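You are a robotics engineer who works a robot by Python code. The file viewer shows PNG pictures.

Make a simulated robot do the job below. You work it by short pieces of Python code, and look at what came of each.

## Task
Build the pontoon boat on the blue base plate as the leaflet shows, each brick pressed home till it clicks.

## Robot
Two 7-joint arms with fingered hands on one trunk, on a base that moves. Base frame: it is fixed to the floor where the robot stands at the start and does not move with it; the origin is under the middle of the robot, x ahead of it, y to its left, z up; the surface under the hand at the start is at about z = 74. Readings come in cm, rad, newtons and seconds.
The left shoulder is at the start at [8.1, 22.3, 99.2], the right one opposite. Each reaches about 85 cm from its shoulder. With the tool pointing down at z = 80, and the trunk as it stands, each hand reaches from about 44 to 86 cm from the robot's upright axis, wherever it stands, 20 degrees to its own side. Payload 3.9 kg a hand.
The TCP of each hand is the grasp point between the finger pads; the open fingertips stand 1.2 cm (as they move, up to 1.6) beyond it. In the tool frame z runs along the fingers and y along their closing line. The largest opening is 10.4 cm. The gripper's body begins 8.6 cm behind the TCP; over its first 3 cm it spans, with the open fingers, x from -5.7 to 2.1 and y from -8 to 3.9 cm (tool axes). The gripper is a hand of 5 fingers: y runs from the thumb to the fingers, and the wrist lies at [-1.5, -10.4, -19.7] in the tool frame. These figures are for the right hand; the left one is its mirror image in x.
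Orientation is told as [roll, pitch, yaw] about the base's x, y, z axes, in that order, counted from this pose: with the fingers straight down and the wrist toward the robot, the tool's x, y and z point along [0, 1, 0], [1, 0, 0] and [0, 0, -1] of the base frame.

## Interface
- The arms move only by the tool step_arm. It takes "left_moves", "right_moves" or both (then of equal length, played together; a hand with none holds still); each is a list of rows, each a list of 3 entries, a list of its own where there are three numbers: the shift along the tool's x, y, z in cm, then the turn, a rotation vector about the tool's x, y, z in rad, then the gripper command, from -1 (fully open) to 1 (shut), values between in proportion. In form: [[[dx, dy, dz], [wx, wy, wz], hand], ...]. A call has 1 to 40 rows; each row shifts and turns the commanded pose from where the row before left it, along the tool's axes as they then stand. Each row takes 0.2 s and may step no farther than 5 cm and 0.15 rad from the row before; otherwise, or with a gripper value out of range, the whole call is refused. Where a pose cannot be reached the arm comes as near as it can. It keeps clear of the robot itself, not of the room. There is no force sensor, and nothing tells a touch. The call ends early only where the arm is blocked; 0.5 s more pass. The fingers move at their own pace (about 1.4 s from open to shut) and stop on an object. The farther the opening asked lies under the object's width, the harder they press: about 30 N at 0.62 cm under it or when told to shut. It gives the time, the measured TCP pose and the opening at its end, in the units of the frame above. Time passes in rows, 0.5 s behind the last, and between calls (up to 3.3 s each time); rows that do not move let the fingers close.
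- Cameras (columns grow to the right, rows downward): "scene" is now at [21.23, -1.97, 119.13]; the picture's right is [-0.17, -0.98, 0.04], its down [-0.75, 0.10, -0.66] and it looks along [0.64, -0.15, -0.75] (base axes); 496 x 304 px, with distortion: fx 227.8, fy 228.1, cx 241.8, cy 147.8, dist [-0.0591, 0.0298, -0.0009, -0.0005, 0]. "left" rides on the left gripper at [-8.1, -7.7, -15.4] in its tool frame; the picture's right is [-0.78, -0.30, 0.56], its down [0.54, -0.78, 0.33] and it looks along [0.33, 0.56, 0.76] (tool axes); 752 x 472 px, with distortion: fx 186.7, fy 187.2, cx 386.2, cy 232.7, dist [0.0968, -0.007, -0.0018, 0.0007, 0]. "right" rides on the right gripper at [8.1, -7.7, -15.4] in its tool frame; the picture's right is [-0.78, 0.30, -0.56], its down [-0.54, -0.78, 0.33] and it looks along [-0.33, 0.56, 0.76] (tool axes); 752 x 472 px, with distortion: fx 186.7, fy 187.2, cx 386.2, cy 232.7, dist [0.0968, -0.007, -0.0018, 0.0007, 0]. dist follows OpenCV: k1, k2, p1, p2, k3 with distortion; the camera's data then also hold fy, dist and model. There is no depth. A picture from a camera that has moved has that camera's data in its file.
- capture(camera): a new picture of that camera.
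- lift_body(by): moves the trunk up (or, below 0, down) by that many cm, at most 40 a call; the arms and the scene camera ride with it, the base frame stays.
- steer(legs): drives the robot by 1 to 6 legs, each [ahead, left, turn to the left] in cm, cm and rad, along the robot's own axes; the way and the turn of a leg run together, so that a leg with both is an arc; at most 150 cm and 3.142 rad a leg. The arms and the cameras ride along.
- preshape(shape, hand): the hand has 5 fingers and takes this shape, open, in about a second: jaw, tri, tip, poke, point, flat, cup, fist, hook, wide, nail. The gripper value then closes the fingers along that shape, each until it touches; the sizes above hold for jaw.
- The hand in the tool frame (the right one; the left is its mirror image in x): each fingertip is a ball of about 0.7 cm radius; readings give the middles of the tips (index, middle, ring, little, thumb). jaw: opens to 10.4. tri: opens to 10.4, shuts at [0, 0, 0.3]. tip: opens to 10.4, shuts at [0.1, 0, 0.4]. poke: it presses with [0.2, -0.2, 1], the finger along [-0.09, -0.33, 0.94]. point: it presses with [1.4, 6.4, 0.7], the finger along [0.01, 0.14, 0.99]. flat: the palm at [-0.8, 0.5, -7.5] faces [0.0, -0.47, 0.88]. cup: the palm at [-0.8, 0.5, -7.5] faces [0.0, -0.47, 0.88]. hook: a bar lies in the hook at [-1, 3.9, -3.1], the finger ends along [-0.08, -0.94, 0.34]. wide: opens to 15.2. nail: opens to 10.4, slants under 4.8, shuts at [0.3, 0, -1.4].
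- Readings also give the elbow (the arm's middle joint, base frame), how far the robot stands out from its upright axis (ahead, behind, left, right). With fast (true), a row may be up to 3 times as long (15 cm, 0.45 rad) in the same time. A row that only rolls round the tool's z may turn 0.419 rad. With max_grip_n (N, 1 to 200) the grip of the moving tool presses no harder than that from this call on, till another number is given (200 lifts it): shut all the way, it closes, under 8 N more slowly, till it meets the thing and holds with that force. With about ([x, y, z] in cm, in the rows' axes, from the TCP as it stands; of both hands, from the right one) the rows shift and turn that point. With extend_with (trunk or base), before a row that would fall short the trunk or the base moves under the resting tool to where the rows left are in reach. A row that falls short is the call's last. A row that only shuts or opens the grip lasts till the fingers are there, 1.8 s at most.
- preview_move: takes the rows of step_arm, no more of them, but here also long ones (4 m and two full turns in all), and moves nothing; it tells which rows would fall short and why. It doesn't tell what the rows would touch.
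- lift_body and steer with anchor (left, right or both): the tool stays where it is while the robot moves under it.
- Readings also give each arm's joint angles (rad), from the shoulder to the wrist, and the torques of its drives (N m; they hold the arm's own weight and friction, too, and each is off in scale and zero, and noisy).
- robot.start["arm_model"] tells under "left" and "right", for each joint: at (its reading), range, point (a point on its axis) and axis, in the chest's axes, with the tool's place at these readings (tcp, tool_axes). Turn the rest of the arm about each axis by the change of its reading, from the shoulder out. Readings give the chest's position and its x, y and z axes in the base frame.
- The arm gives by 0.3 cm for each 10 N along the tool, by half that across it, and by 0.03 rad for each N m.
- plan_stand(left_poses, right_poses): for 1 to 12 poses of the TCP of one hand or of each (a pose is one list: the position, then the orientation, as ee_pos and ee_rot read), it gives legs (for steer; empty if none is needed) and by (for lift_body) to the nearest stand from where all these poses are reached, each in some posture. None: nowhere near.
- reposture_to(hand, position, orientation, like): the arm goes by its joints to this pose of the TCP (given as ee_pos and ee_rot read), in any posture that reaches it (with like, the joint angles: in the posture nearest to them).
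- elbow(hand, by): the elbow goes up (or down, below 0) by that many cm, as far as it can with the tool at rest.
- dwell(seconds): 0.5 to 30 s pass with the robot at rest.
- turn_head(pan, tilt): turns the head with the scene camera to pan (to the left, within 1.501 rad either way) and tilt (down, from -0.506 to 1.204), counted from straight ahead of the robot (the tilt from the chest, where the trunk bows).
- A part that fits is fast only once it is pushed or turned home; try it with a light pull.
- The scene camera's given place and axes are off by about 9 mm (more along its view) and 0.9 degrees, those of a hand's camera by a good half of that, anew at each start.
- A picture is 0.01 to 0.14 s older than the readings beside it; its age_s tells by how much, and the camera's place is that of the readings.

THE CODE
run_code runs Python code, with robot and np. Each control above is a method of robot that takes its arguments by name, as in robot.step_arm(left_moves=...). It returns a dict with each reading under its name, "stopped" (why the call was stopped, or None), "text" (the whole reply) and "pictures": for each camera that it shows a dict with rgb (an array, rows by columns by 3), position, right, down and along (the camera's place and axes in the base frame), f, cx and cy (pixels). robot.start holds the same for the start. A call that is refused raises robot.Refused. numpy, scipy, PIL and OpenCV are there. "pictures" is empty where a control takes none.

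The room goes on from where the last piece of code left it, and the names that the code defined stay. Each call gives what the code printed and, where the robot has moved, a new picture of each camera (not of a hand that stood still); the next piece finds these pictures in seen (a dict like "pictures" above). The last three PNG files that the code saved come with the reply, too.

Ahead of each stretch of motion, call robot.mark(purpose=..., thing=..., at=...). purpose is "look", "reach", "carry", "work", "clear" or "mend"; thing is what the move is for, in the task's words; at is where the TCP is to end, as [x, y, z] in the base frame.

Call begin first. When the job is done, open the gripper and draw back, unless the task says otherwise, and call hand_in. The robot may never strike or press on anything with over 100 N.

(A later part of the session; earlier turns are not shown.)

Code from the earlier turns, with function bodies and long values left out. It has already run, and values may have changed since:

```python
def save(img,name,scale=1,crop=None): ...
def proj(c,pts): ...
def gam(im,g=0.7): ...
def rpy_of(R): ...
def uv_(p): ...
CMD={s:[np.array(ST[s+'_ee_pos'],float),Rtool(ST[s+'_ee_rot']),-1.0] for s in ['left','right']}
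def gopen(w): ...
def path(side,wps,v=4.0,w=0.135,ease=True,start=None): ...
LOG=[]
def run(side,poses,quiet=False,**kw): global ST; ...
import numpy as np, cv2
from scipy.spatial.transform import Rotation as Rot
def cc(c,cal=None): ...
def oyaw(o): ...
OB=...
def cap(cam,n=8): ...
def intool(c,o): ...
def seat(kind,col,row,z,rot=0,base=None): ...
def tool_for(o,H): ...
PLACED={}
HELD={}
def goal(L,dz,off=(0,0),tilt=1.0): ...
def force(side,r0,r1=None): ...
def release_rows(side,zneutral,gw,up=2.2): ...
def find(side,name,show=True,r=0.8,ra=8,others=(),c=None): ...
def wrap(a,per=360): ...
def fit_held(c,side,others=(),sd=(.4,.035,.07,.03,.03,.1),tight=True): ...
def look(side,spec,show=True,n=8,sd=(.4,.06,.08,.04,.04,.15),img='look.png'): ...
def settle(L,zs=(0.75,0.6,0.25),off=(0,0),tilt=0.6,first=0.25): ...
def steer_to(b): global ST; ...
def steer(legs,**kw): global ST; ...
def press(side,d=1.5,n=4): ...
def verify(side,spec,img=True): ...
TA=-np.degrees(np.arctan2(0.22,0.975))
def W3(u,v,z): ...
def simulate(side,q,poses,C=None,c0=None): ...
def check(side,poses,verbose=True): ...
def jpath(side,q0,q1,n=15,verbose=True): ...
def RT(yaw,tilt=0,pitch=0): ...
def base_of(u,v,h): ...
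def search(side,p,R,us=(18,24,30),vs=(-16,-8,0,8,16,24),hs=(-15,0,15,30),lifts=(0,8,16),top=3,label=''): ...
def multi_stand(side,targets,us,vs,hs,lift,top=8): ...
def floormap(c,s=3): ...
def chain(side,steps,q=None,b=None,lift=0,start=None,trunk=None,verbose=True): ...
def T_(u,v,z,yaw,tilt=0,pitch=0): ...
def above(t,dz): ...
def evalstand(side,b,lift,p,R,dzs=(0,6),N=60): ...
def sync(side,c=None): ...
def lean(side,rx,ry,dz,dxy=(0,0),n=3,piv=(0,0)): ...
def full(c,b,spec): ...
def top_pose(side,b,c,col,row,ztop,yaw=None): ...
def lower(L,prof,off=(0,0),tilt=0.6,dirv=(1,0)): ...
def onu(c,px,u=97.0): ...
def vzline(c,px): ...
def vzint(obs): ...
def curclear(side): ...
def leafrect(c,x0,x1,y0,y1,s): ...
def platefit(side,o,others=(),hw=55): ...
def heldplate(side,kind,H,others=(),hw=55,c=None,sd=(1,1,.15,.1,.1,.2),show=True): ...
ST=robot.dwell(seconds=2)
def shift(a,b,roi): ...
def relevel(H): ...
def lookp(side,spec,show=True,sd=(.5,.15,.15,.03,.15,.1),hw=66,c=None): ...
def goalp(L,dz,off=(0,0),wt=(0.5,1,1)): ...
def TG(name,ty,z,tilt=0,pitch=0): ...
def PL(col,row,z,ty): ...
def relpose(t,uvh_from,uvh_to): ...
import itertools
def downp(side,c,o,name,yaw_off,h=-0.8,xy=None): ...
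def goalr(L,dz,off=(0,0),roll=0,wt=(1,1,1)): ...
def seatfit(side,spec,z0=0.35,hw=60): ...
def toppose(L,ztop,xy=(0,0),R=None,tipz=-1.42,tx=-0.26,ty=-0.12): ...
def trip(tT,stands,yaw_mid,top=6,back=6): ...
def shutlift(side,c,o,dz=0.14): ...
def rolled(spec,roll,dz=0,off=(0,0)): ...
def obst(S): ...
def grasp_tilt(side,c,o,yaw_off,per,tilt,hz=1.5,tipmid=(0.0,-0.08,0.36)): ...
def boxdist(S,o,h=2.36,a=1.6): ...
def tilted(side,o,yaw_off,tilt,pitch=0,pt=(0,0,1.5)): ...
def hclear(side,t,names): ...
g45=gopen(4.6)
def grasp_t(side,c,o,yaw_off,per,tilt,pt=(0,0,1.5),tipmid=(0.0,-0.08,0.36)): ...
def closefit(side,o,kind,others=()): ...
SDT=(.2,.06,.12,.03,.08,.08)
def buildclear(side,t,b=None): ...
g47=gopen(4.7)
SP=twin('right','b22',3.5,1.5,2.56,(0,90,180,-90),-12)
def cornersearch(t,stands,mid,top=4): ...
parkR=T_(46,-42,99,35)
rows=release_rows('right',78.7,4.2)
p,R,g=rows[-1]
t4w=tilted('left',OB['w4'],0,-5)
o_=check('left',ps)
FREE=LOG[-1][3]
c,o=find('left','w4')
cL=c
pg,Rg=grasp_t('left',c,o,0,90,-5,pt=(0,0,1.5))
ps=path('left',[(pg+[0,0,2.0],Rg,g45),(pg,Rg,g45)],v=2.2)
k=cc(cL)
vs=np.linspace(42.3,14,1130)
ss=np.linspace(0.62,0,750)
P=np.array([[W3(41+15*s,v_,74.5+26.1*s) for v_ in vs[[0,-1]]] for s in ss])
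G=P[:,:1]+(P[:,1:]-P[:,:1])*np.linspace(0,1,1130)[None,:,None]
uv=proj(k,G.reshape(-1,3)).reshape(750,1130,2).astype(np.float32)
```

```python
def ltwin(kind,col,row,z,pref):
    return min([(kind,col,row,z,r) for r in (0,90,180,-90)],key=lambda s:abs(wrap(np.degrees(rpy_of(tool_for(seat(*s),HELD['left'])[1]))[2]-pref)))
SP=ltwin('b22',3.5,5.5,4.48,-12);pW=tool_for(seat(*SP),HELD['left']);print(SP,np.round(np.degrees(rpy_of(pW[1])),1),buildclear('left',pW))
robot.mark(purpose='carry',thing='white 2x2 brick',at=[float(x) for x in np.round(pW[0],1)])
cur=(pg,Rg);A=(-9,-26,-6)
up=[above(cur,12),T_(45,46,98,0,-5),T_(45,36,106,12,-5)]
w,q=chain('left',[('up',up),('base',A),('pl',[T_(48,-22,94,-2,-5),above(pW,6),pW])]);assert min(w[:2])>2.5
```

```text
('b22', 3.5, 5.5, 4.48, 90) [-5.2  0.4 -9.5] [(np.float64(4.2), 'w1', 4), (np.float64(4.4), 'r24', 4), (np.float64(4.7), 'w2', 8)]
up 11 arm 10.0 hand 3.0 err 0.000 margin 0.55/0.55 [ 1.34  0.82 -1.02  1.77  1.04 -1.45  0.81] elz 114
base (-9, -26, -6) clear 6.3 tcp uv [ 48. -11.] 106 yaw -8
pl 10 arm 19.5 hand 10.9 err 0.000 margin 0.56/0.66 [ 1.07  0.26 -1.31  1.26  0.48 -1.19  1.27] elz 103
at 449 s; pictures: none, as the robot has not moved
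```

```python
def lcarry(up,A,SPv,tilt,hover=2.0,off=(0,0),via=None,sd=None):
    global FREE
    ok=run('left',path('left',[t_+(1.0,) for t_ in up],v=3.8),max_grip_n=10);assert ok and ST['left_grip_width']>2
    steer([steer_to(base_of(*A))]);sync('left')
    c=cap('left');oh,Sh=fit_held(c,'left',sd=SDT);print('in hand',np.round(intool(c,oh)[0],2),np.round(np.degrees(Rot.from_matrix(oh[2]).as_euler('xyz')),1),round(Sh.med,1))
    pW=tool_for(seat(*SPv),HELD['left']);pW=(pW[0]+OB['base'][2]@[off[0],off[1],0],RT(np.degrees(rpy_of(pW[1]))[2],tilt))
    ps=path('left',[(via or T_(48,-22,94,-2,tilt))+(1,),above(pW,hover+4)+(1,),above(pW,hover)+(1,)],v=3.8);o_=check('left',ps);assert o_[:,:2].min()>3
    run('left',ps,max_grip_n=10);FREE=LOG[-1][3]
    return look('left',SPv,sd=sd or SDT)
L=lcarry(up,(-8,-27,-6),SP,-5.2,hover=1.7)
```

```text
left t 451.4 pos [ 51.77  25.09 106.01] rpy [-4.93  0.   -1.03] err [-0.08 -0.13  0.01] [ 0.001 -0.    -0.006] w 2.61 q [1.323, 0.822, -1.009, 1.77, 1.035, -1.445, 0.803] el [21.29, 48.34, 114.05]
steer stopped: None base [-13.73 -24.69] -18.3 uv [ -8.  -27.1]
left t 454.0 pos [ 44.86 -22.35 105.99] rpy [ -5.16   0.   -20.91] err [-0.08 -0.31 -0.01] [-0.003  0.001 -0.009] w 2.61 q [1.321, 0.822, -1.005, 1.768, 1.04, -1.443, 0.805] el [24.18, 9.85, 113.89]
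right t 454.0 pos [ 14.72 -75.12  99.82] rpy [-0.11  0.06  8.08] err [-0.4  -0.53  0.82] [-0.002  0.001 -0.01 ] w 4.18 q [0.951, 1.491, -0.89, 1.927, 1.573, -0.977, -0.059] el [-25.64, -78.75, 118.1]
in hand [ 0.34 -0.11  2.03] [  0.3  -0.3 -21.2] 3.8
clear arm 19.4 hand 11.2 | end arm 19.4 hand 22.1 | ikerr 0.000 margin 0.56 q end [ 1.06  0.31 -1.29  1.37  0.47 -1.24  1.28] elbow z 104
left t 457.3 pos [ 43.   -39.08  83.07] rpy [-5.16  0.23 -9.68] err [ 0.   -0.01  0.26] [ 0.001  0.004 -0.004] w 2.61 q [1.058, 0.316, -1.283, 1.379, 0.475, -1.246, 1.272] el [23.59, -5.02, 103.62]
offset [0.191 0.006 2.113] deg [ 0.3   0.18 -0.27] | if centred z=1.91 [0.1 0.1] | in hand [ 0.33 -0.11  2.  ] med 3.8 | plate [ 39.13 -41.25  73.88] -100.0 4.5 | camTCP [ 42.9  -39.01  83.13] | tips [[0.11, 2.02, 0.41], [0.78, -0.38, -5.89], [-0.01, -2.18, 0.37]]
at 457 s; pictures: scene, right, left, look.png
```

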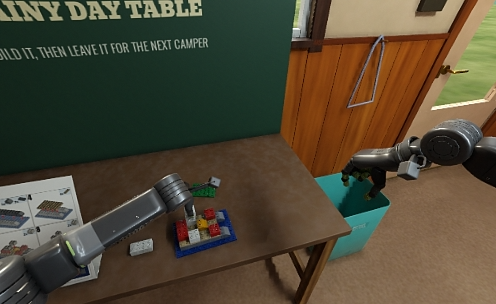

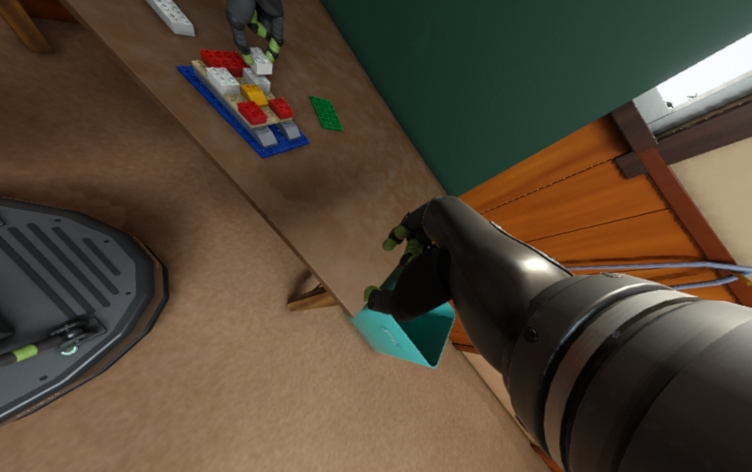

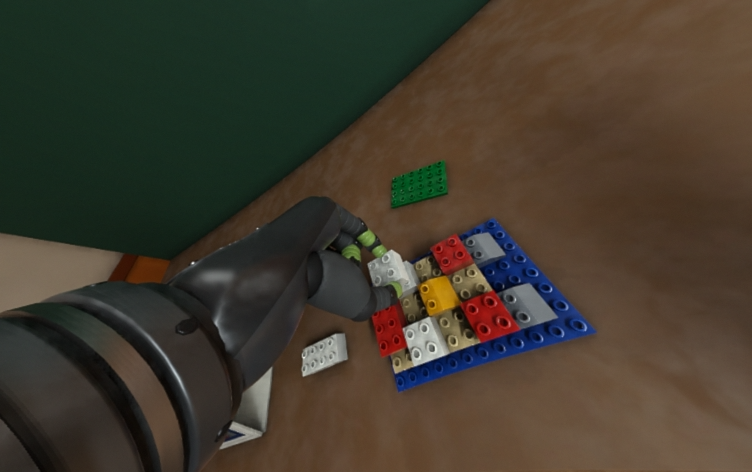

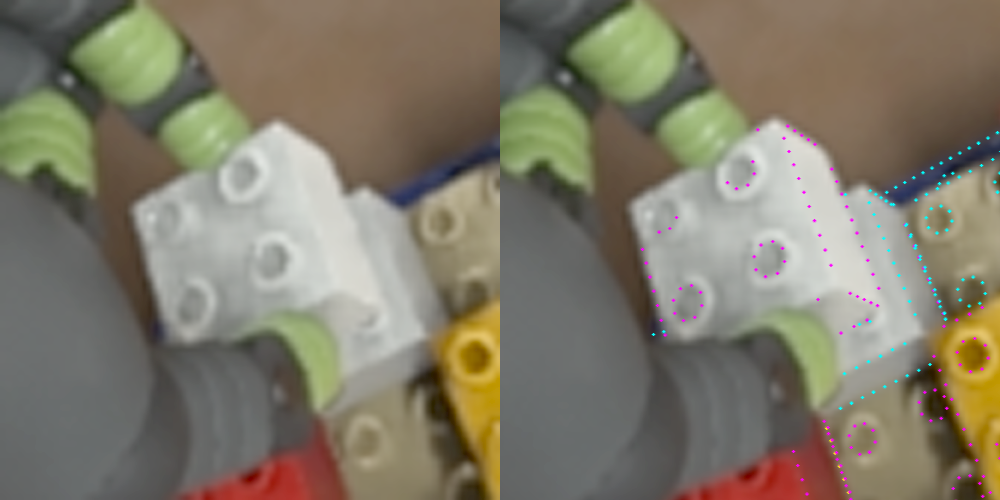

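```python
settle(L,zs=(1.3,0.75,0.48,0.25),first=0.2)
print(force('left',FREE)[0]);L=look('left',SP,sd=SDT)
```

```text
left t 458.3 pos [ 42.96 -38.89  81.3 ] rpy [-5.56  0.34 -9.17] err [-0.07 -0.01  0.35] [-0.004  0.003  0.001] w 2.61 q [1.028, 0.311, -1.285, 1.347, 0.454, -1.208, 1.281] el [23.44, -5.07, 102.4]
[ 1.2 -1.4 -3.2]
offset [-0.009 -0.016  0.382] deg [0.01 0.14 0.78] | if centred z=0.37 [-0.01 -0.01] | in hand [ 0.33 -0.16  1.97] med 3.9 | plate [ 39.09 -41.3   73.95] -100.04 4.7 | camTCP [ 42.93 -38.86  81.44] | tips [[0.03, 1.86, 0.41], [0.78, -0.38, -5.89], [-0.01, -2.18, 0.37]]
at 458 s; pictures: scene, left, look.png
```

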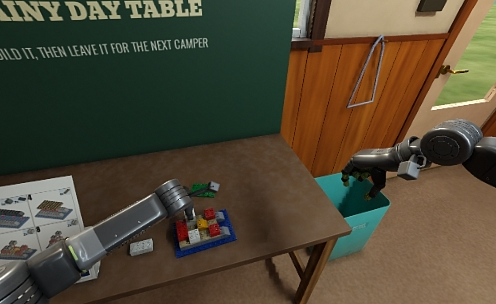

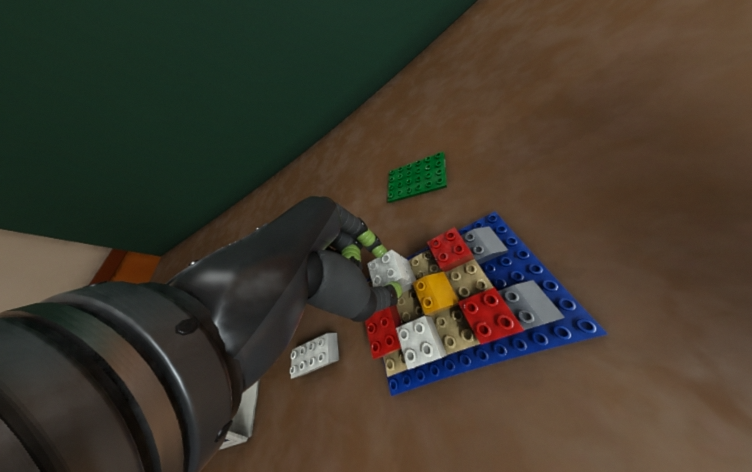

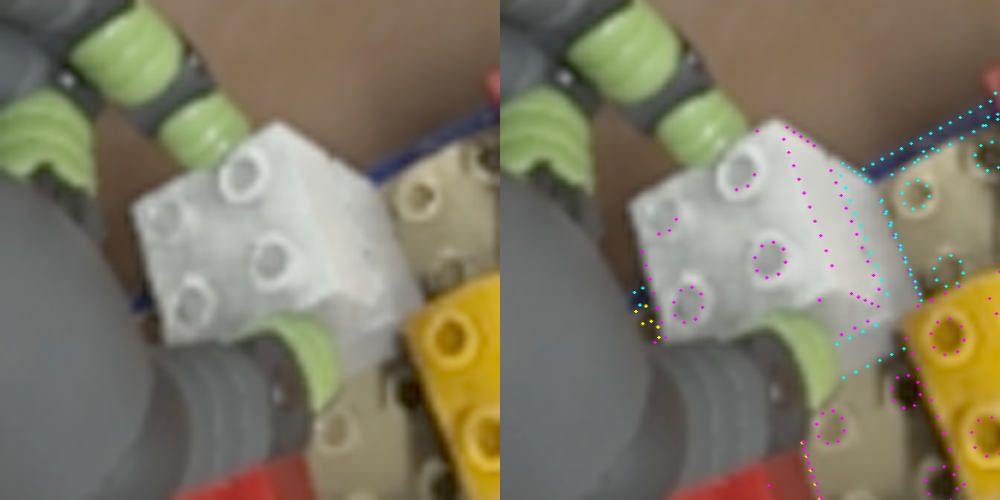

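```python
robot.mark(purpose='work',thing='white 2x2 brick',at=[float(x) for x in np.round(CMD['left'][0]-[0,0,0.3],1)])
press('left',1.6)
c,b,z=verify('left',SP);full(c,b,SP)
```

```text
left t 459.6 pos [ 43.02 -38.97  80.76] rpy [-5.96 -0.17 -9.34] err [-0.01 -0.09  1.41] [-0.012 -0.004 -0.002] w 2.35 q [1.016, 0.302, -1.283, 1.325, 0.436, -1.182, 1.281] el [23.38, -5.37, 102.11]
  plate fit rms 0.44 [ 0.08   0.013 -0.208 -0.001  0.    -0.045]
F [  2.2  -0.2 -18.9] z (array([0.021]), np.float64(3.2)) z,tilt (array([0.033, 0.004, 0.007]), np.float64(3.2)) in hand [ 0.46 -0.09  1.94] tips [[-0.09, 1.89, 0.42], [0.72, -0.31, -5.9], [0.16, -1.96, 0.18]] plate [ 39.17 -41.29  73.75] -102.63
  free fit [0.012 0.025 0.029] [ 0.42  0.06 -0.66] corner z (LN,LF,RN,RF) [0.02 0.04 0.02 0.04] cost 0.706
at 460 s; pictures: scene, left, look.png
```

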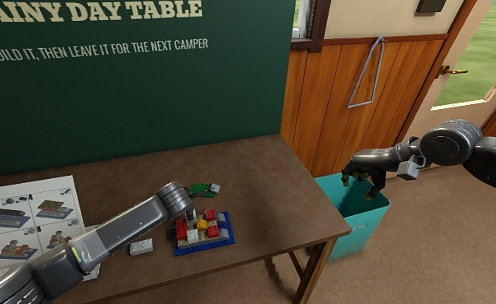

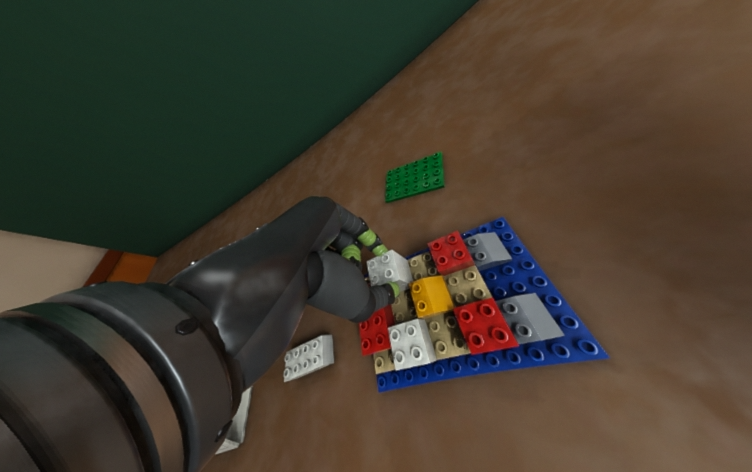

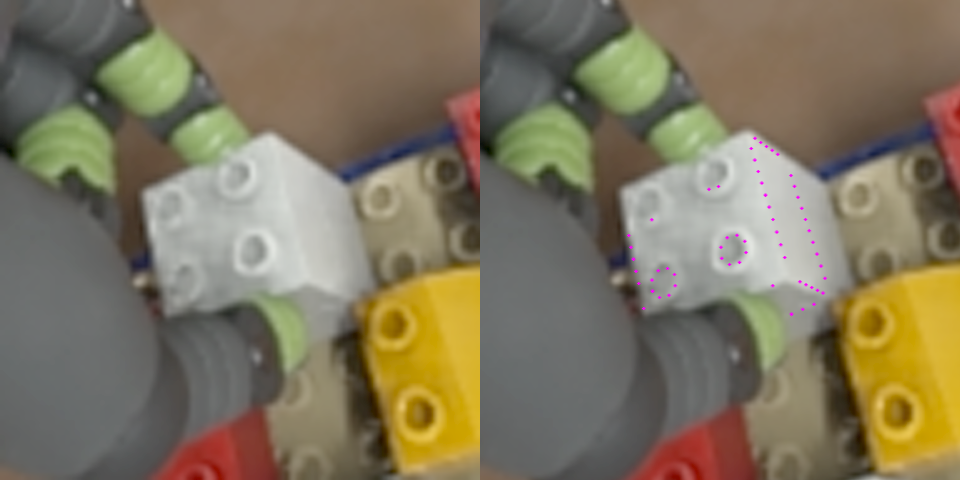

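```python
PLACED['w4']=SP;OB.pop('w4')
t3w=tilted('left',OB['w3'],0,-20);hiL=T_(47,-16,107,5,-15)
rows=release_rows('left',80.5,4.3);p,R,g=rows[-1]
st=[('park',[(p+[0,0,5],R),hiL]),('base',(8,3,15)),('in',[T_(58,51,104,28,-20),above(t3w,13),t3w])]
w,q=chain('left',st);assert min(w[:2])>3
robot.mark(purpose='clear',thing='white 2x2 brick',at=[float(x) for x in np.round(hiL[0],1)])
ps=rows+path('left',[(p+[0,0,5],R,g),hiL+(g47,)],start=rows[-1]);run('left',ps)
robot.mark(purpose='reach',thing='white 2x2 brick',at=[float(x) for x in np.round(t3w[0],1)])
steer([steer_to(base_of(8,3,15))]);sync('left')
ps=path('left',[T_(58,51,104,28,-20)+(g47,),above(t3w,14)+(g47,),above(t3w,3.8)+(g47,)]);o_=check('left',ps)
assert o_[:,:2].min()>3
run('left',ps,max_grip_n=10);curclear('left');FREE=LOG[-1][3]
c,o=find('left','w3');print('tips in brick',np.round((c['tp']+c['tips']@c['tR'].T-o[1])@o[2],2)[[0,4]].tolist())
```

```text
park 10 arm 19.2 hand 14.3 err 0.000 margin 0.45/0.45 [ 1.26  0.74 -0.92  1.86  0.93 -1.55  1.17] elz 112
base (8, 3, 15) clear 5.2 tcp uv [56. 33.] 107 yaw 26
in 14 arm 8.3 hand 4.2 err 0.000 margin 0.49/0.82 [ 0.83  0.68 -0.85  0.85  1.2  -0.62  0.28] elz 102
left t 463.9 pos [ 42.51 -25.87 107.32] rpy [-15.18   0.17  -7.73] err [0.16 0.1  0.32] [-0.003  0.003 -0.   ] w 4.69 q [1.271, 0.752, -0.929, 1.869, 0.942, -1.543, 1.175] el [24.86, 8.26, 112.36]
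steer stopped: None base [8.73 0.96] 1.5 uv [8.3 2.9]
left t 466.9 pos [ 61.65  19.61 107.24] rpy [-15.18   0.06  12.66] err [-0.27  0.84  0.24] [-0.003  0.     0.01 ] w 4.69 q [1.271, 0.75, -0.929, 1.868, 0.942, -1.543, 1.175] el [33.18, 45.1, 112.57]
right t 466.9 pos [ 52.92 -36.12 100.17] rpy [ 0.06  0.06 28.65] err [0.13 0.09 1.17] [0.    0.001 0.003] w 4.18 q [0.955, 1.491, -0.887, 1.927, 1.576, -0.984, -0.059] el [16.21, -53.72, 117.83]
clear arm 8.3 hand 4.3 | end arm 8.3 hand 4.3 | ikerr 0.000 margin 0.49 q end [ 0.86  0.76 -0.87  1.    1.16 -0.69  0.41] elbow z 104
left t 470.0 pos [70.04 40.26 79.89] rpy [-19.88   0.06  15.93] err [-0.08  0.04  0.29] [0.002 0.002 0.003] w 4.69 q [0.845, 0.759, -0.857, 1.0, 1.154, -0.686, 0.403] el [27.83, 45.22, 103.6]
now clear arm 8.2 hand 4.3
w3 [69.86 40.   73.96] 16.5 med 2.0 rms 0.28
tips in brick [[3.07, -0.01, 5.55], [-2.92, 0.23, 5.58]]
at 470 s; pictures: scene, right, left, find.png
```

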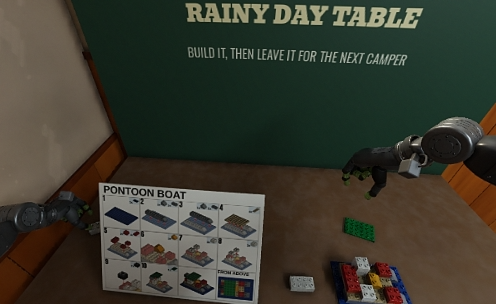

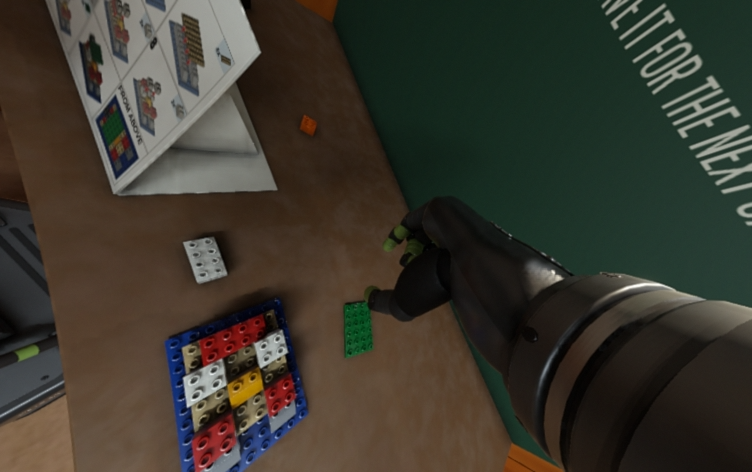

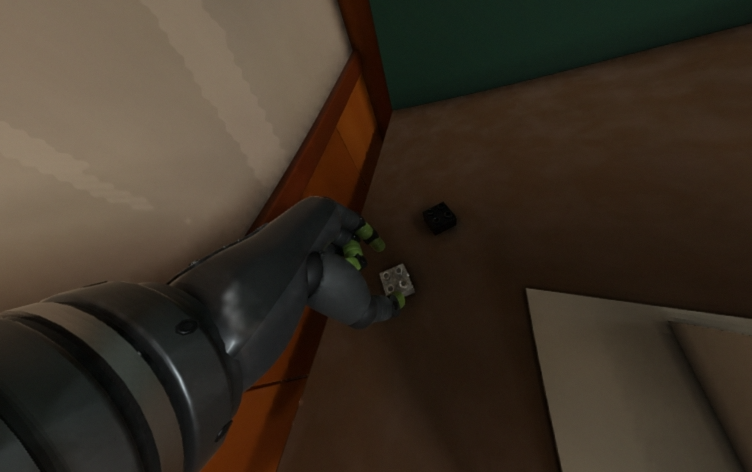

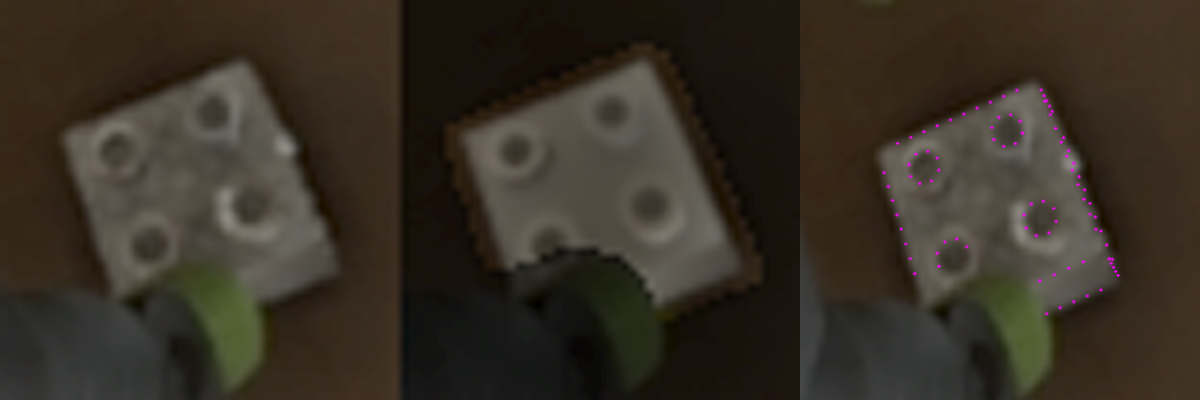

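```python
find('left','bk',c=c,show=False)
pg,Rg=grasp_t('left',c,o,0,90,-20,pt=(0,0,1.5))
ps=path('left',[(pg+[0,0,2.0],Rg,g45),(pg,Rg,g45)],v=2.2)
run('left',ps+[(pg,Rg,1.0)],max_grip_n=10)
o2=closefit('left',o,'b22')
SP=ltwin('b22',3.5,1.5,4.48,-12);pW=tool_for(seat(*SP),HELD['left']);print(SP,np.round(np.degrees(rpy_of(pW[1])),1),buildclear('left',pW))
cur=(pg,Rg);A=(-10,-26,-6)
up=[above(cur,13),T_(58,51,103,27,-20),T_(57,42,107.5,24,-20)]
w,q=chain('left',[('up',up),('base',A),('pl',[T_(45,-22,94,0,-20),above(pW,6),pW])]);assert min(w[:2])>3
robot.mark(purpose='carry',thing='white 2x2 brick',at=[float(x) for x in np.round(pW[0],1)])
L=lcarry(up,A,SP,-20,hover=2.6,via=T_(45,-22,94,0,-20))
```

```text
bk [77.9  33.64 73.96] 20.6 med 0.6 rms 0.27
left t 472.5 pos [70.03 40.05 75.72] rpy [-19.94   0.    16.33] err [-0.04 -0.07  0.2 ] [ 0.001  0.    -0.   ] w 3.01 q [0.817, 0.689, -0.852, 0.878, 1.176, -0.611, 0.321] el [28.56, 43.49, 101.64]
[ 0.56 -0.21  1.76] [69.81 39.92 74.  ] 16.2 tips in brick [[2.08, 0.0, 1.65], [-2.09, 0.03, 1.48]] 3.01 med 1.7
('b22', 3.5, 1.5, 4.48, 90) [-20.    0.4 -12.3] [(np.float64(1.5), 'w4', 9), (np.float64(2.8), 'r24', 12), (np.float64(3.4), 'w1', 9)]
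up 11 arm 8.5 hand 4.0 err 0.000 margin 0.65/0.65 [ 1.21  0.89 -0.82  1.68  1.1  -1.35  0.9 ] elz 112
base (-10, -26, -6) clear 5.7 tcp uv [49. -6.] 108 yaw 4
pl 11 arm 20.5 hand 8.4 err 0.000 margin 0.66/0.83 [ 0.85  0.43 -1.15  1.56  0.43 -1.05  1.32] elz 99
left t 475.3 pos [ 64.71  28.49 107.82] rpy [-19.77  -0.11  11.52] err [-0.17  0.05  0.32] [ 0.004 -0.001  0.004] w 2.8 q [1.216, 0.899, -0.824, 1.688, 1.103, -1.351, 0.901] el [29.47, 48.46, 112.56]
steer stopped: None base [-15.78 -23.72] -18.2 uv [-10.2 -26.6]
left t 478.1 pos [ 46.32 -17.01 107.87] rpy [-19.82  -0.11  -8.71] err [-0.04 -0.22  0.37] [ 0.003 -0.002 -0.005] w 2.79 q [1.218, 0.899, -0.824, 1.686, 1.105, -1.351, 0.901] el [20.39, 13.98, 112.48]
right t 478.1 pos [ 12.99 -73.58 100.36] rpy [-0.    0.17  8.59] err [-0.18 -0.01  1.36] [-0.     0.003 -0.003] w 4.18 q [0.962, 1.491, -0.881, 1.927, 1.58, -0.995, -0.059] el [-27.09, -77.57, 117.82]
in hand [ 0.55 -0.16  1.87] [-0.1 -1.  -9.6] 6.0
clear arm 21.3 hand 8.7 | end arm 21.3 hand 20.6 | ikerr 0.000 margin 0.66 q end [ 0.89  0.45 -1.15  1.61  0.47 -1.1   1.32] elbow z 100
left t 480.8 pos [ 36.95 -37.49  83.45] rpy [-19.94   0.17 -12.43] err [-0.03 -0.05 -0.07] [ 0.002  0.003 -0.002] w 2.72 q [0.885, 0.449, -1.14, 1.607, 0.469, -1.094, 1.306] el [19.11, 1.72, 99.9]
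  plate fit rms 0.37 [-0.138  0.372 -0.094  0.    -0.    -0.04 ]
offset [0.492 0.113 2.63 ] deg [ 0.28 -0.07  2.47] | if centred z=2.48 [0.47 0.18] | in hand [ 0.52 -0.15  1.84] med 5.5 | plate [ 39.03 -40.92  73.87] -104.89 3.4 | camTCP [ 36.94 -37.4   83.52] | tips [[0.07, 1.97, 0.41], [0.86, -0.26, -5.94], [-0.03, -2.22, 0.27]]
at 481 s; pictures: scene, right, left, held.png, look.png
```

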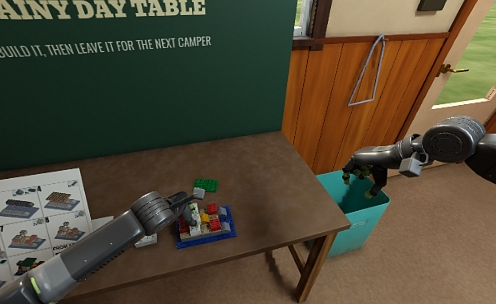

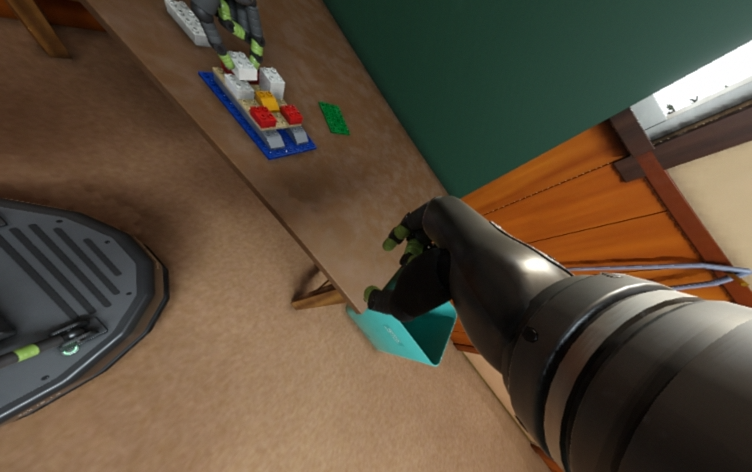

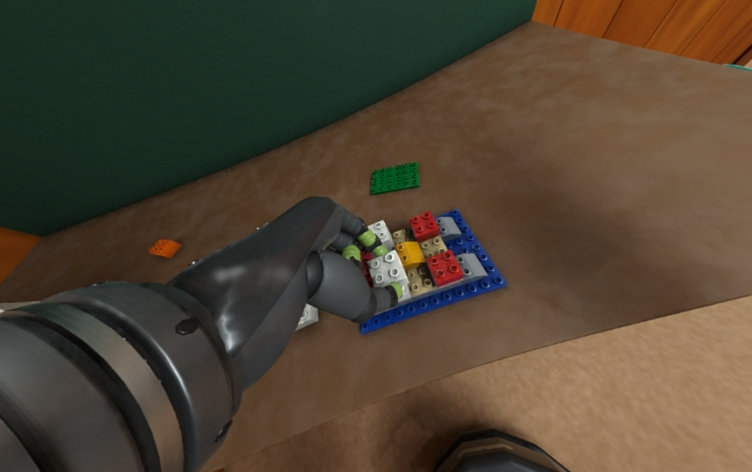

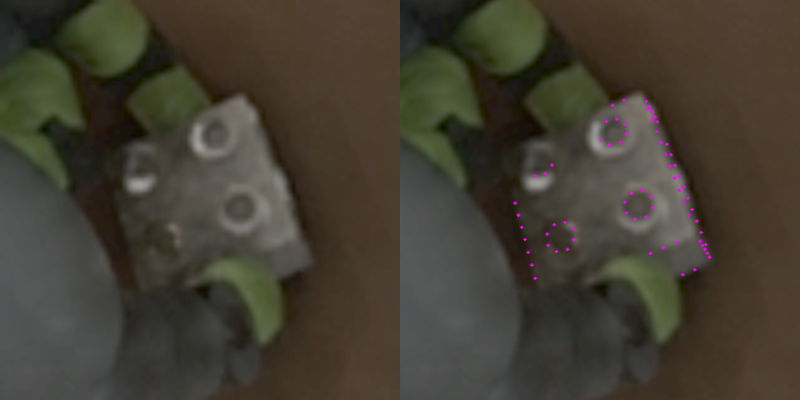

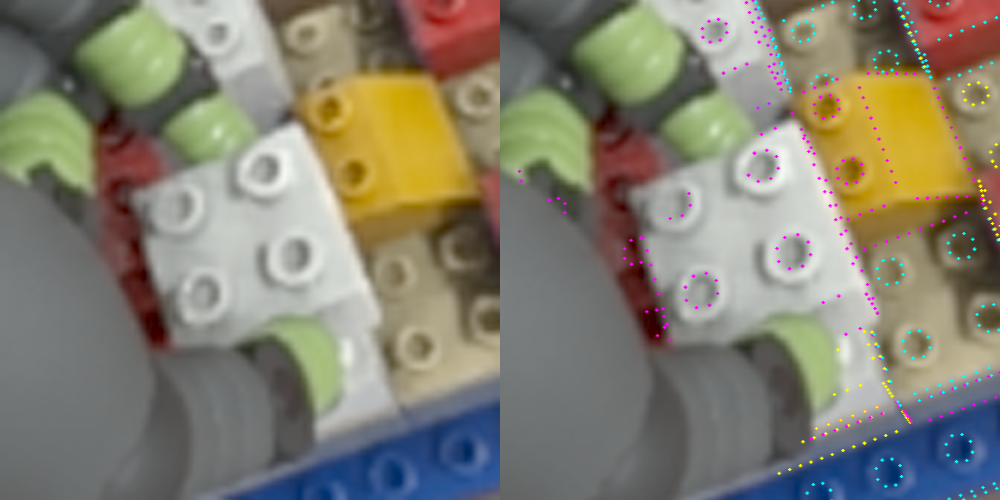

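```python
settle(L,zs=(2.0,1.3,0.8),first=0.2)
L=look('left',SP,sd=SDT)
```

```text
left t 482.0 pos [ 37.17 -36.97  81.55] rpy [-19.88   0.23 -14.5 ] err [ 0.18 -0.03 -0.14] [0.002 0.001 0.005] w 2.72 q [0.862, 0.457, -1.148, 1.571, 0.478, -1.023, 1.26] el [18.82, 2.06, 99.34]
  plate fit rms 0.38 [-0.056 -0.096 -0.116  0.001  0.    -0.002]
offset [0.011 0.093 0.774] deg [0.28 0.14 0.65] | if centred z=0.96 [0.04 0.01] | in hand [ 0.51 -0.15  1.83] med 6.3 | plate [ 38.98 -41.01  73.84] -104.99 3.3 | camTCP [ 36.99 -37.04  81.64] | tips [[0.07, 1.97, 0.41], [0.86, -0.26, -5.94], [-0.03, -2.22, 0.27]]
at 482 s; pictures: scene, left, look.png
```

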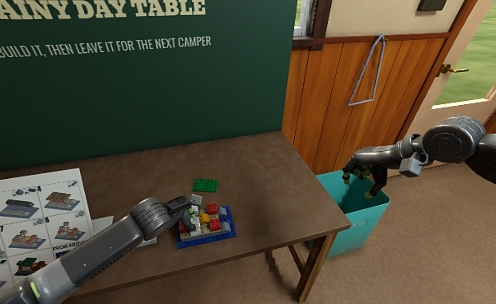

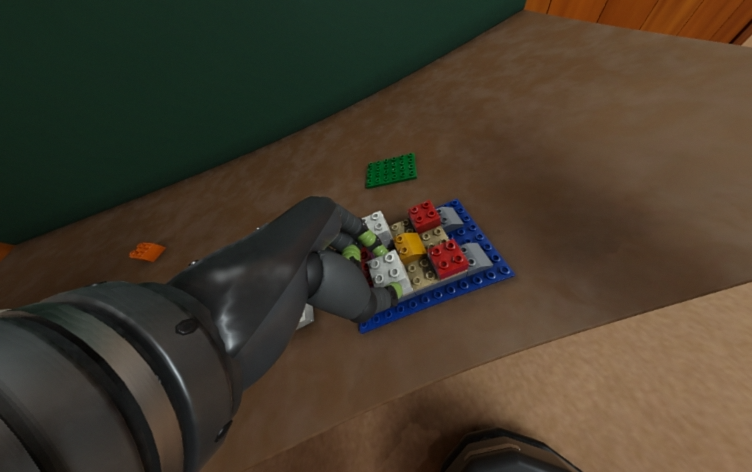

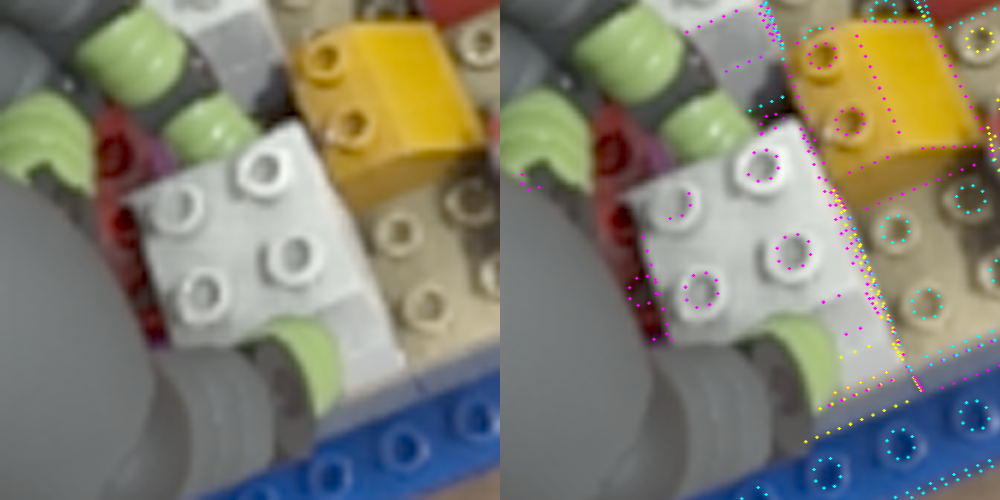

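```python
run('left',[goal(L,z,off=(0,0.02),tilt=0.6)+(1.0,) for z in (0.6,0.42,0.2)],max_grip_n=10)
print(force('left',FREE)[0]);L=look('left',SP,sd=SDT)
```

```text
left t 483.5 pos [ 36.86 -36.84  81.31] rpy [-20.23   0.52 -15.13] err [-0.06  0.08  0.19] [-0.002  0.004  0.005] w 2.71 q [0.855, 0.463, -1.147, 1.566, 0.49, -1.004, 1.244] el [18.8, 2.35, 99.31]
[-0.3 -0.8  0.2]
  plate fit rms 0.37 [-0.074  0.09  -0.043 -0.     0.     0.003]
offset [-0.005  0.006  0.367] deg [-0.18 -0.49  0.25] | if centred z=0.38 [-0. -0.] | in hand [ 0.5  -0.15  1.84] med 5.8 | plate [ 38.9  -40.92  73.92] -104.84 3.1 | camTCP [ 36.84 -36.89  81.3 ] | tips [[0.07, 1.97, 0.41], [0.86, -0.26, -5.94], [-0.12, -2.15, 0.22]]
at 484 s; pictures: scene, left, look.png
```

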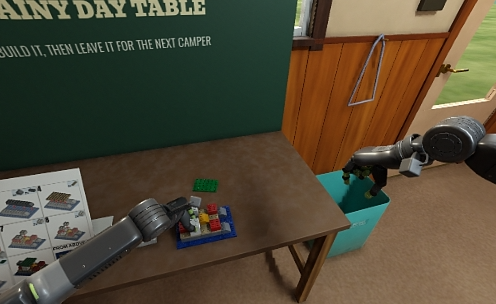

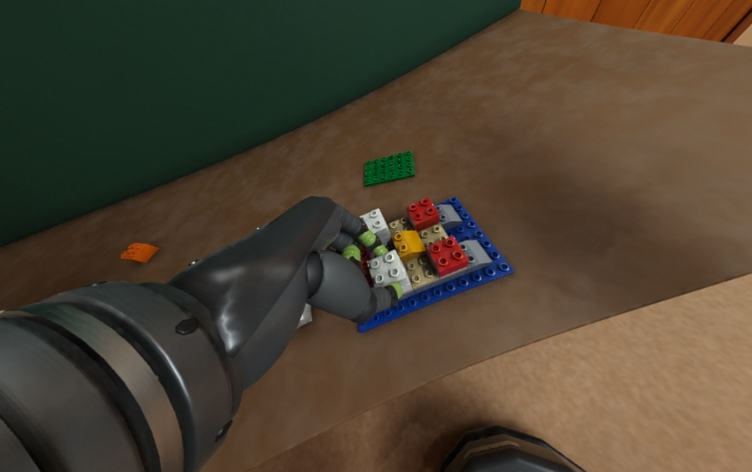

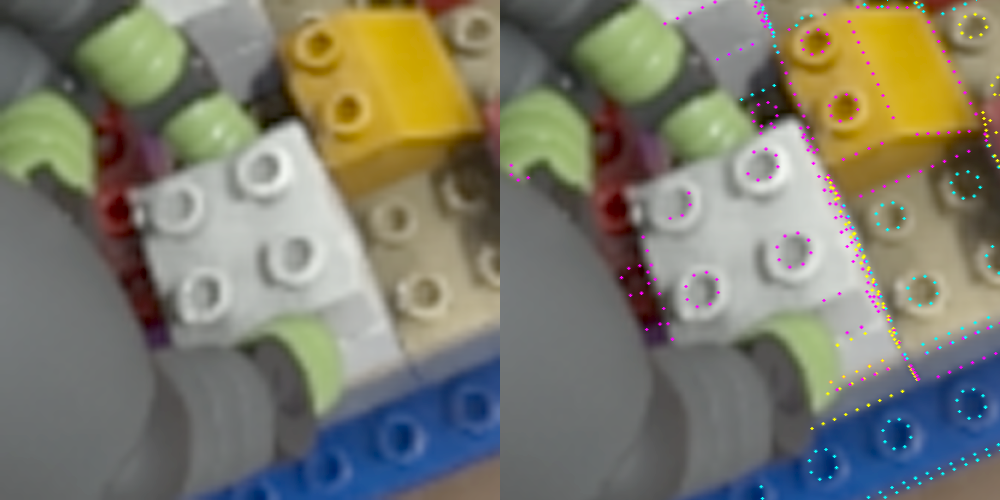

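```python
robot.mark(purpose='work',thing='white 2x2 brick',at=[float(x) for x in np.round(CMD['left'][0]-[0,0,0.3],1)])
p,R,g=CMD['left']
run('left',[(p-[0,0,z],R,1) for z in (0.3,0.65,1.0,1.35,1.65)],max_grip_n=20)
c,b,z=verify('left',SP);full(c,b,SP)
```

```text
left t 484.8 pos [ 36.93 -37.    80.71] rpy [-20.86  -0.17 -15.41] err [ 0.01 -0.08  1.24] [-0.016 -0.005  0.   ] w 2.47 q [0.841, 0.457, -1.145, 1.546, 0.475, -0.976, 1.243] el [18.51, 2.27, 99.17]
F [  3.6  -5.4 -18.7] z (array([-0.029]), np.float64(5.5)) z,tilt (array([0.002, 0.017, 0.012]), np.float64(5.6)) in hand [ 0.5  -0.19  1.67] tips [[0.04, 1.74, 0.38], [0.86, -0.26, -5.94], [-0.12, -2.15, 0.22]] plate [ 38.9  -40.99  73.97] -104.97
  free fit [-0.008  0.018  0.001] [0.92 0.53 0.19] corner z (LN,LF,RN,RF) [-0.01  0.04 -0.04  0.01] cost 1.089
at 485 s; pictures: scene, left, look.png
```

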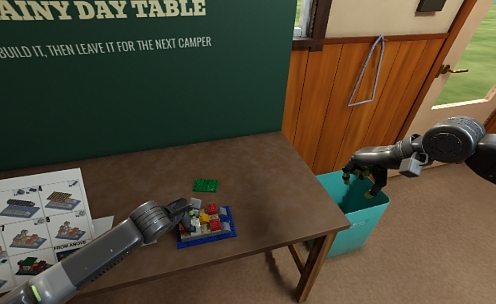

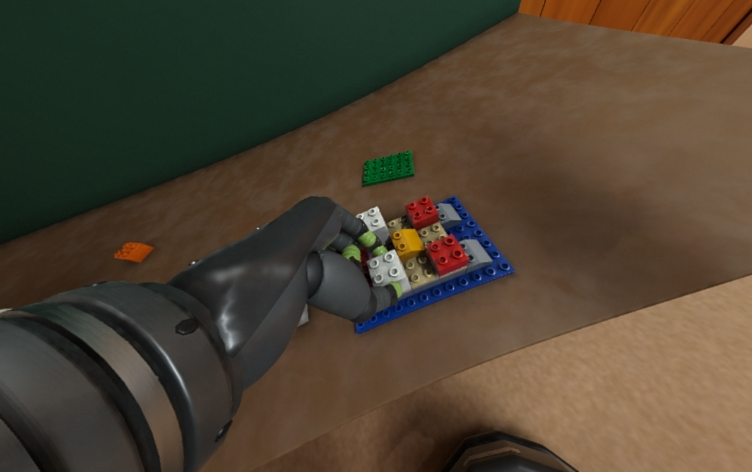

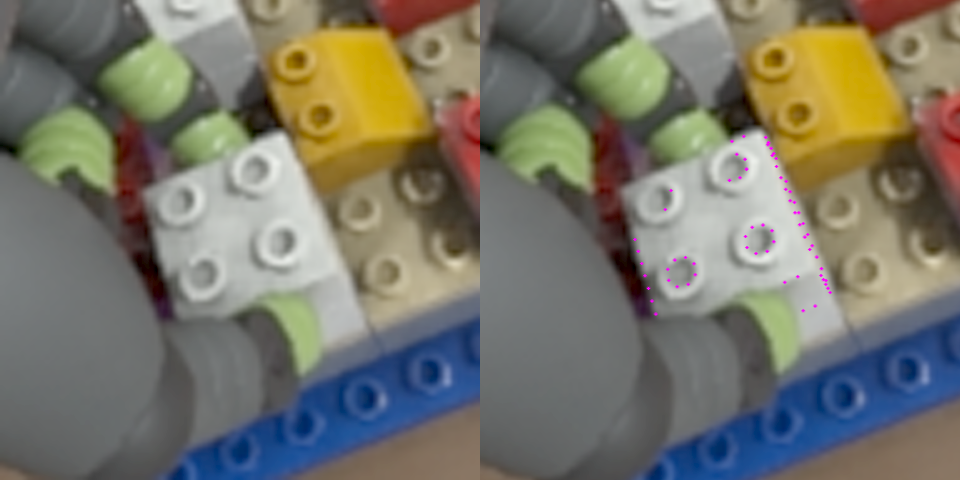

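```python
PLACED['w3']=SP;OB.pop('w3')
tb=tilted('left',OB['bk'],-90,5,pt=(-0.75,0,1.5));print(hclear('left',tb,[]),np.round(np.degrees(rpy_of(tb[1]))));hiL=T_(50,-20,107,-45,-5)
p,R,g=CMD['left'];zn=80.75
rows=[(np.r_[p[:2],zn-0.4],R,1.0),(np.r_[p[:2],zn-0.1],R,gopen(4.2)),(np.r_[p[:2],zn+0.5],R,gopen(4.2))];p,R,g=rows[-1]
SB=(19,3,2)
st=[('park',[(p+[0,0,5],R),hiL]),('base',SB),('in',[T_(68,44,104,-55,3),above(tb,13),tb])]
w,q=chain('left',st);assert min(w[:2])>3
robot.mark(purpose='clear',thing='white 2x2 brick',at=[float(x) for x in np.round(hiL[0],1)])
ps=rows+path('left',[(p+[0,0,5],R,g),hiL+(g47,)],start=rows[-1]);run('left',ps,max_grip_n=10)
robot.mark(purpose='reach',thing='black 2x2 brick',at=[float(x) for x in np.round(tb[0],1)])
steer([steer_to(base_of(*SB))]);sync('left')
ps=path('left',[T_(68,44,104,-55,3)+(g47,),above(tb,14)+(g47,),above(tb,3.8)+(g47,)]);o_=check('left',ps)
assert o_[:,:2].min()>3
run('left',ps,max_grip_n=10);curclear('left');FREE=LOG[-1][3]
c,o=find('left','bk');print('tips in brick',np.round((c['tp']+c['tips']@c['tR'].T-o[1])@o[2],2)[[0,4]].tolist())
```

```text
env 7.1(#0) [  5.   0. -69.]
park 9 arm 20.4 hand 19.0 err 0.000 margin 0.69/0.69 [ 1.43  0.54 -1.03  1.32  1.38 -1.32  0.03] elz 115
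base (19, 3, 2) clear 6.8 tcp uv [78. 17.] 107 yaw -37
in 16 arm 7.1 hand 6.4 err 0.000 margin 0.61/0.88 [ 0.77  0.93 -0.88  0.92  1.88 -1.02 -1.46] elz 105
left t 487.6 pos [ 44.45 -30.52 107.26] rpy [ -5.04  -0.17 -57.75] err [0.06 0.01 0.26] [-0.003 -0.001 -0.001] w 4.53 q [1.408, 0.545, -1.005, 1.339, 1.358, -1.326, 0.033] el [24.95, 2.71, 114.68]
steer stopped: None base [19.   -1.02] -10.5 uv [18.7  3.2]
left t 490.9 pos [ 79.68  -0.11 107.09] rpy [ -5.1   -0.17 -49.96] err [ 0.13 -0.44  0.09] [-0.003 -0.001  0.   ] w 4.53 q [1.407, 0.543, -1.005, 1.339, 1.358, -1.326, 0.037] el [55.83, 30.45, 114.81]
right t 490.9 pos [ 54.32 -46.93 100.43] rpy [ 0.    0.06 16.21] err [-0.09 -0.41  1.43] [-0.     0.001 -0.005] w 4.18 q [0.96, 1.492, -0.881, 1.927, 1.58, -0.995, -0.058] el [14.87, -56.07, 117.84]
clear arm 7.1 hand 6.4 | end arm 7.1 hand 6.6 | ikerr 0.000 margin 0.60 q end [ 0.79  0.99 -0.85  1.03  1.84 -1.06 -1.37] elbow z 106
left t 495.0 pos [76.9  33.2  79.54] rpy [ 4.70e+00 -6.00e-02 -6.91e+01] err [-0.29 -0.09 -0.07] [-0.003  0.005  0.005] w 4.53 q [0.761, 0.983, -0.813, 1.028, 1.817, -1.066, -1.361] el [43.38, 43.65, 105.85]
now clear arm 7.1 hand 6.4
bk [78.08 33.79 73.96] 21.1 med 0.6 rms 0.28
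tips in brick [[-1.22, -3.18, 5.31], [-1.22, 2.71, 5.44]]
at 495 s; pictures: scene, right, left, find.png
```

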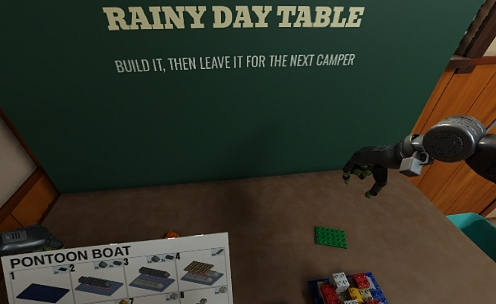

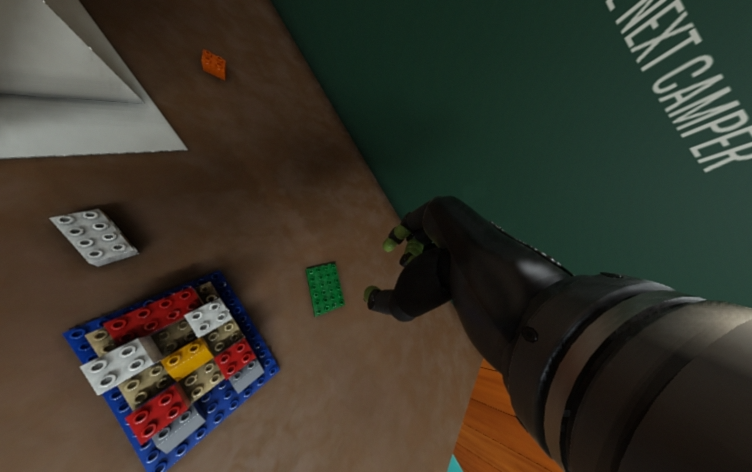

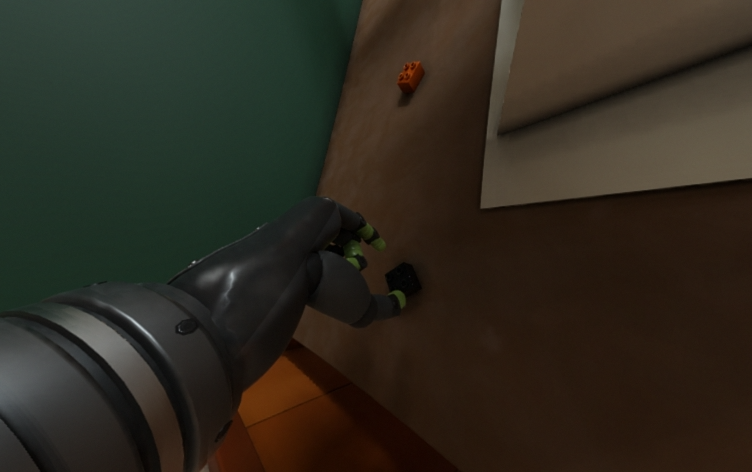

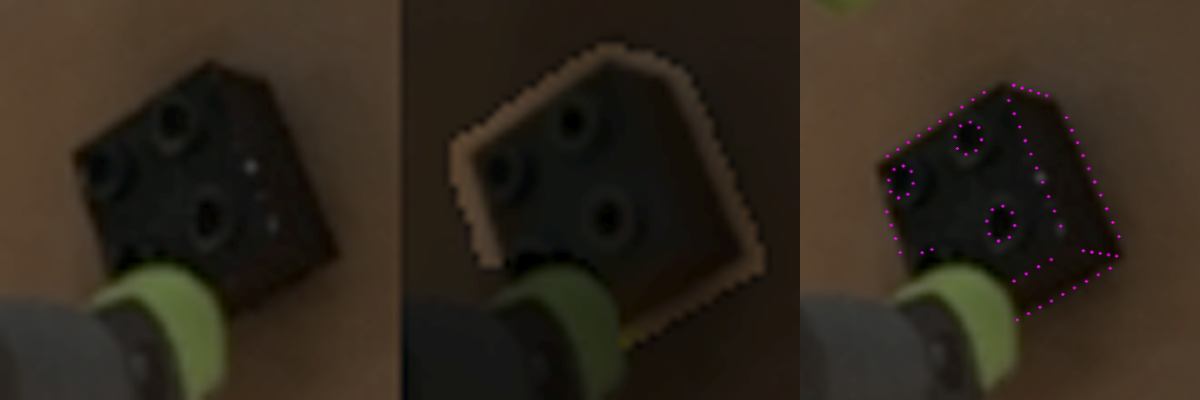

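```python
pg,Rg=grasp_t('left',c,o,-90,360,3,pt=(-0.72,0,1.55))
ps=path('left',[(pg+[0,0,2.0],Rg,g45),(pg,Rg,g45)],v=2.2)
run('left',ps+[(pg,Rg,1.0)],max_grip_n=10)
o2=closefit('left',o,'b22')
SP=ltwin('b22',0.5,3.5,4.48,-12);pW=tool_for(seat(*SP),HELD['left']);print(SP,np.round(np.degrees(rpy_of(pW[1])),1),buildclear('left',pW))
print('pinch in plate cols/rows',np.round((pW[0]-OB['base'][1])@OB['base'][2]/1.6+[5.5,3.5,0],2))
cur=(pg,Rg);A=(-8,-26,-6)
up=[above(cur,13),T_(68,45,103,-40,3),T_(68,30,107.5,-15,3)]
w,q=chain('left',[('up',up),('base',A),('pl',[T_(47,-20,94,-4,3),above(pW,6),pW])])
```

```text
left t 497.7 pos [77.46 33.55 75.74] rpy [  2.92  -0.11 -69.16] err [-0.1  -0.1  -0.06] [-0.002  0.001  0.   ] w 2.54 q [0.778, 0.874, -0.803, 0.815, 1.824, -1.101, -1.491] el [45.2, 41.12, 104.34]
[ 0.64 -0.19  1.99] [78.09 34.06 73.86] 19.8 tips in brick [[-0.65, -1.94, 1.63], [-0.74, 2.08, 1.72]] 2.54 med 0.6
('b22', 0.5, 3.5, 4.48, 180) [  3.1  -0.5 -14. ] [(np.float64(2.3), 'w4', 9), (np.float64(3.1), 'w3', 8), (np.float64(3.8), 'r24', 9)]
pinch in plate cols/rows [0.96 3.62 4.42]
up 13 arm 6.3 hand 6.3 err 0.000 margin 0.53/0.53 [ 1.3   0.96 -0.92  1.9   1.16 -1.48  0.49] elz 114
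base (-8, -26, -6) clear 5.7 tcp uv [45. -7.] 107 yaw -23
pl 10 arm 19.2 hand 11.6 err 0.000 margin 0.47/0.67 [ 1.    0.38 -1.31  1.51  0.4  -1.34  1.2 ] elz 102
at 498 s; pictures: scene, left, held.png
```

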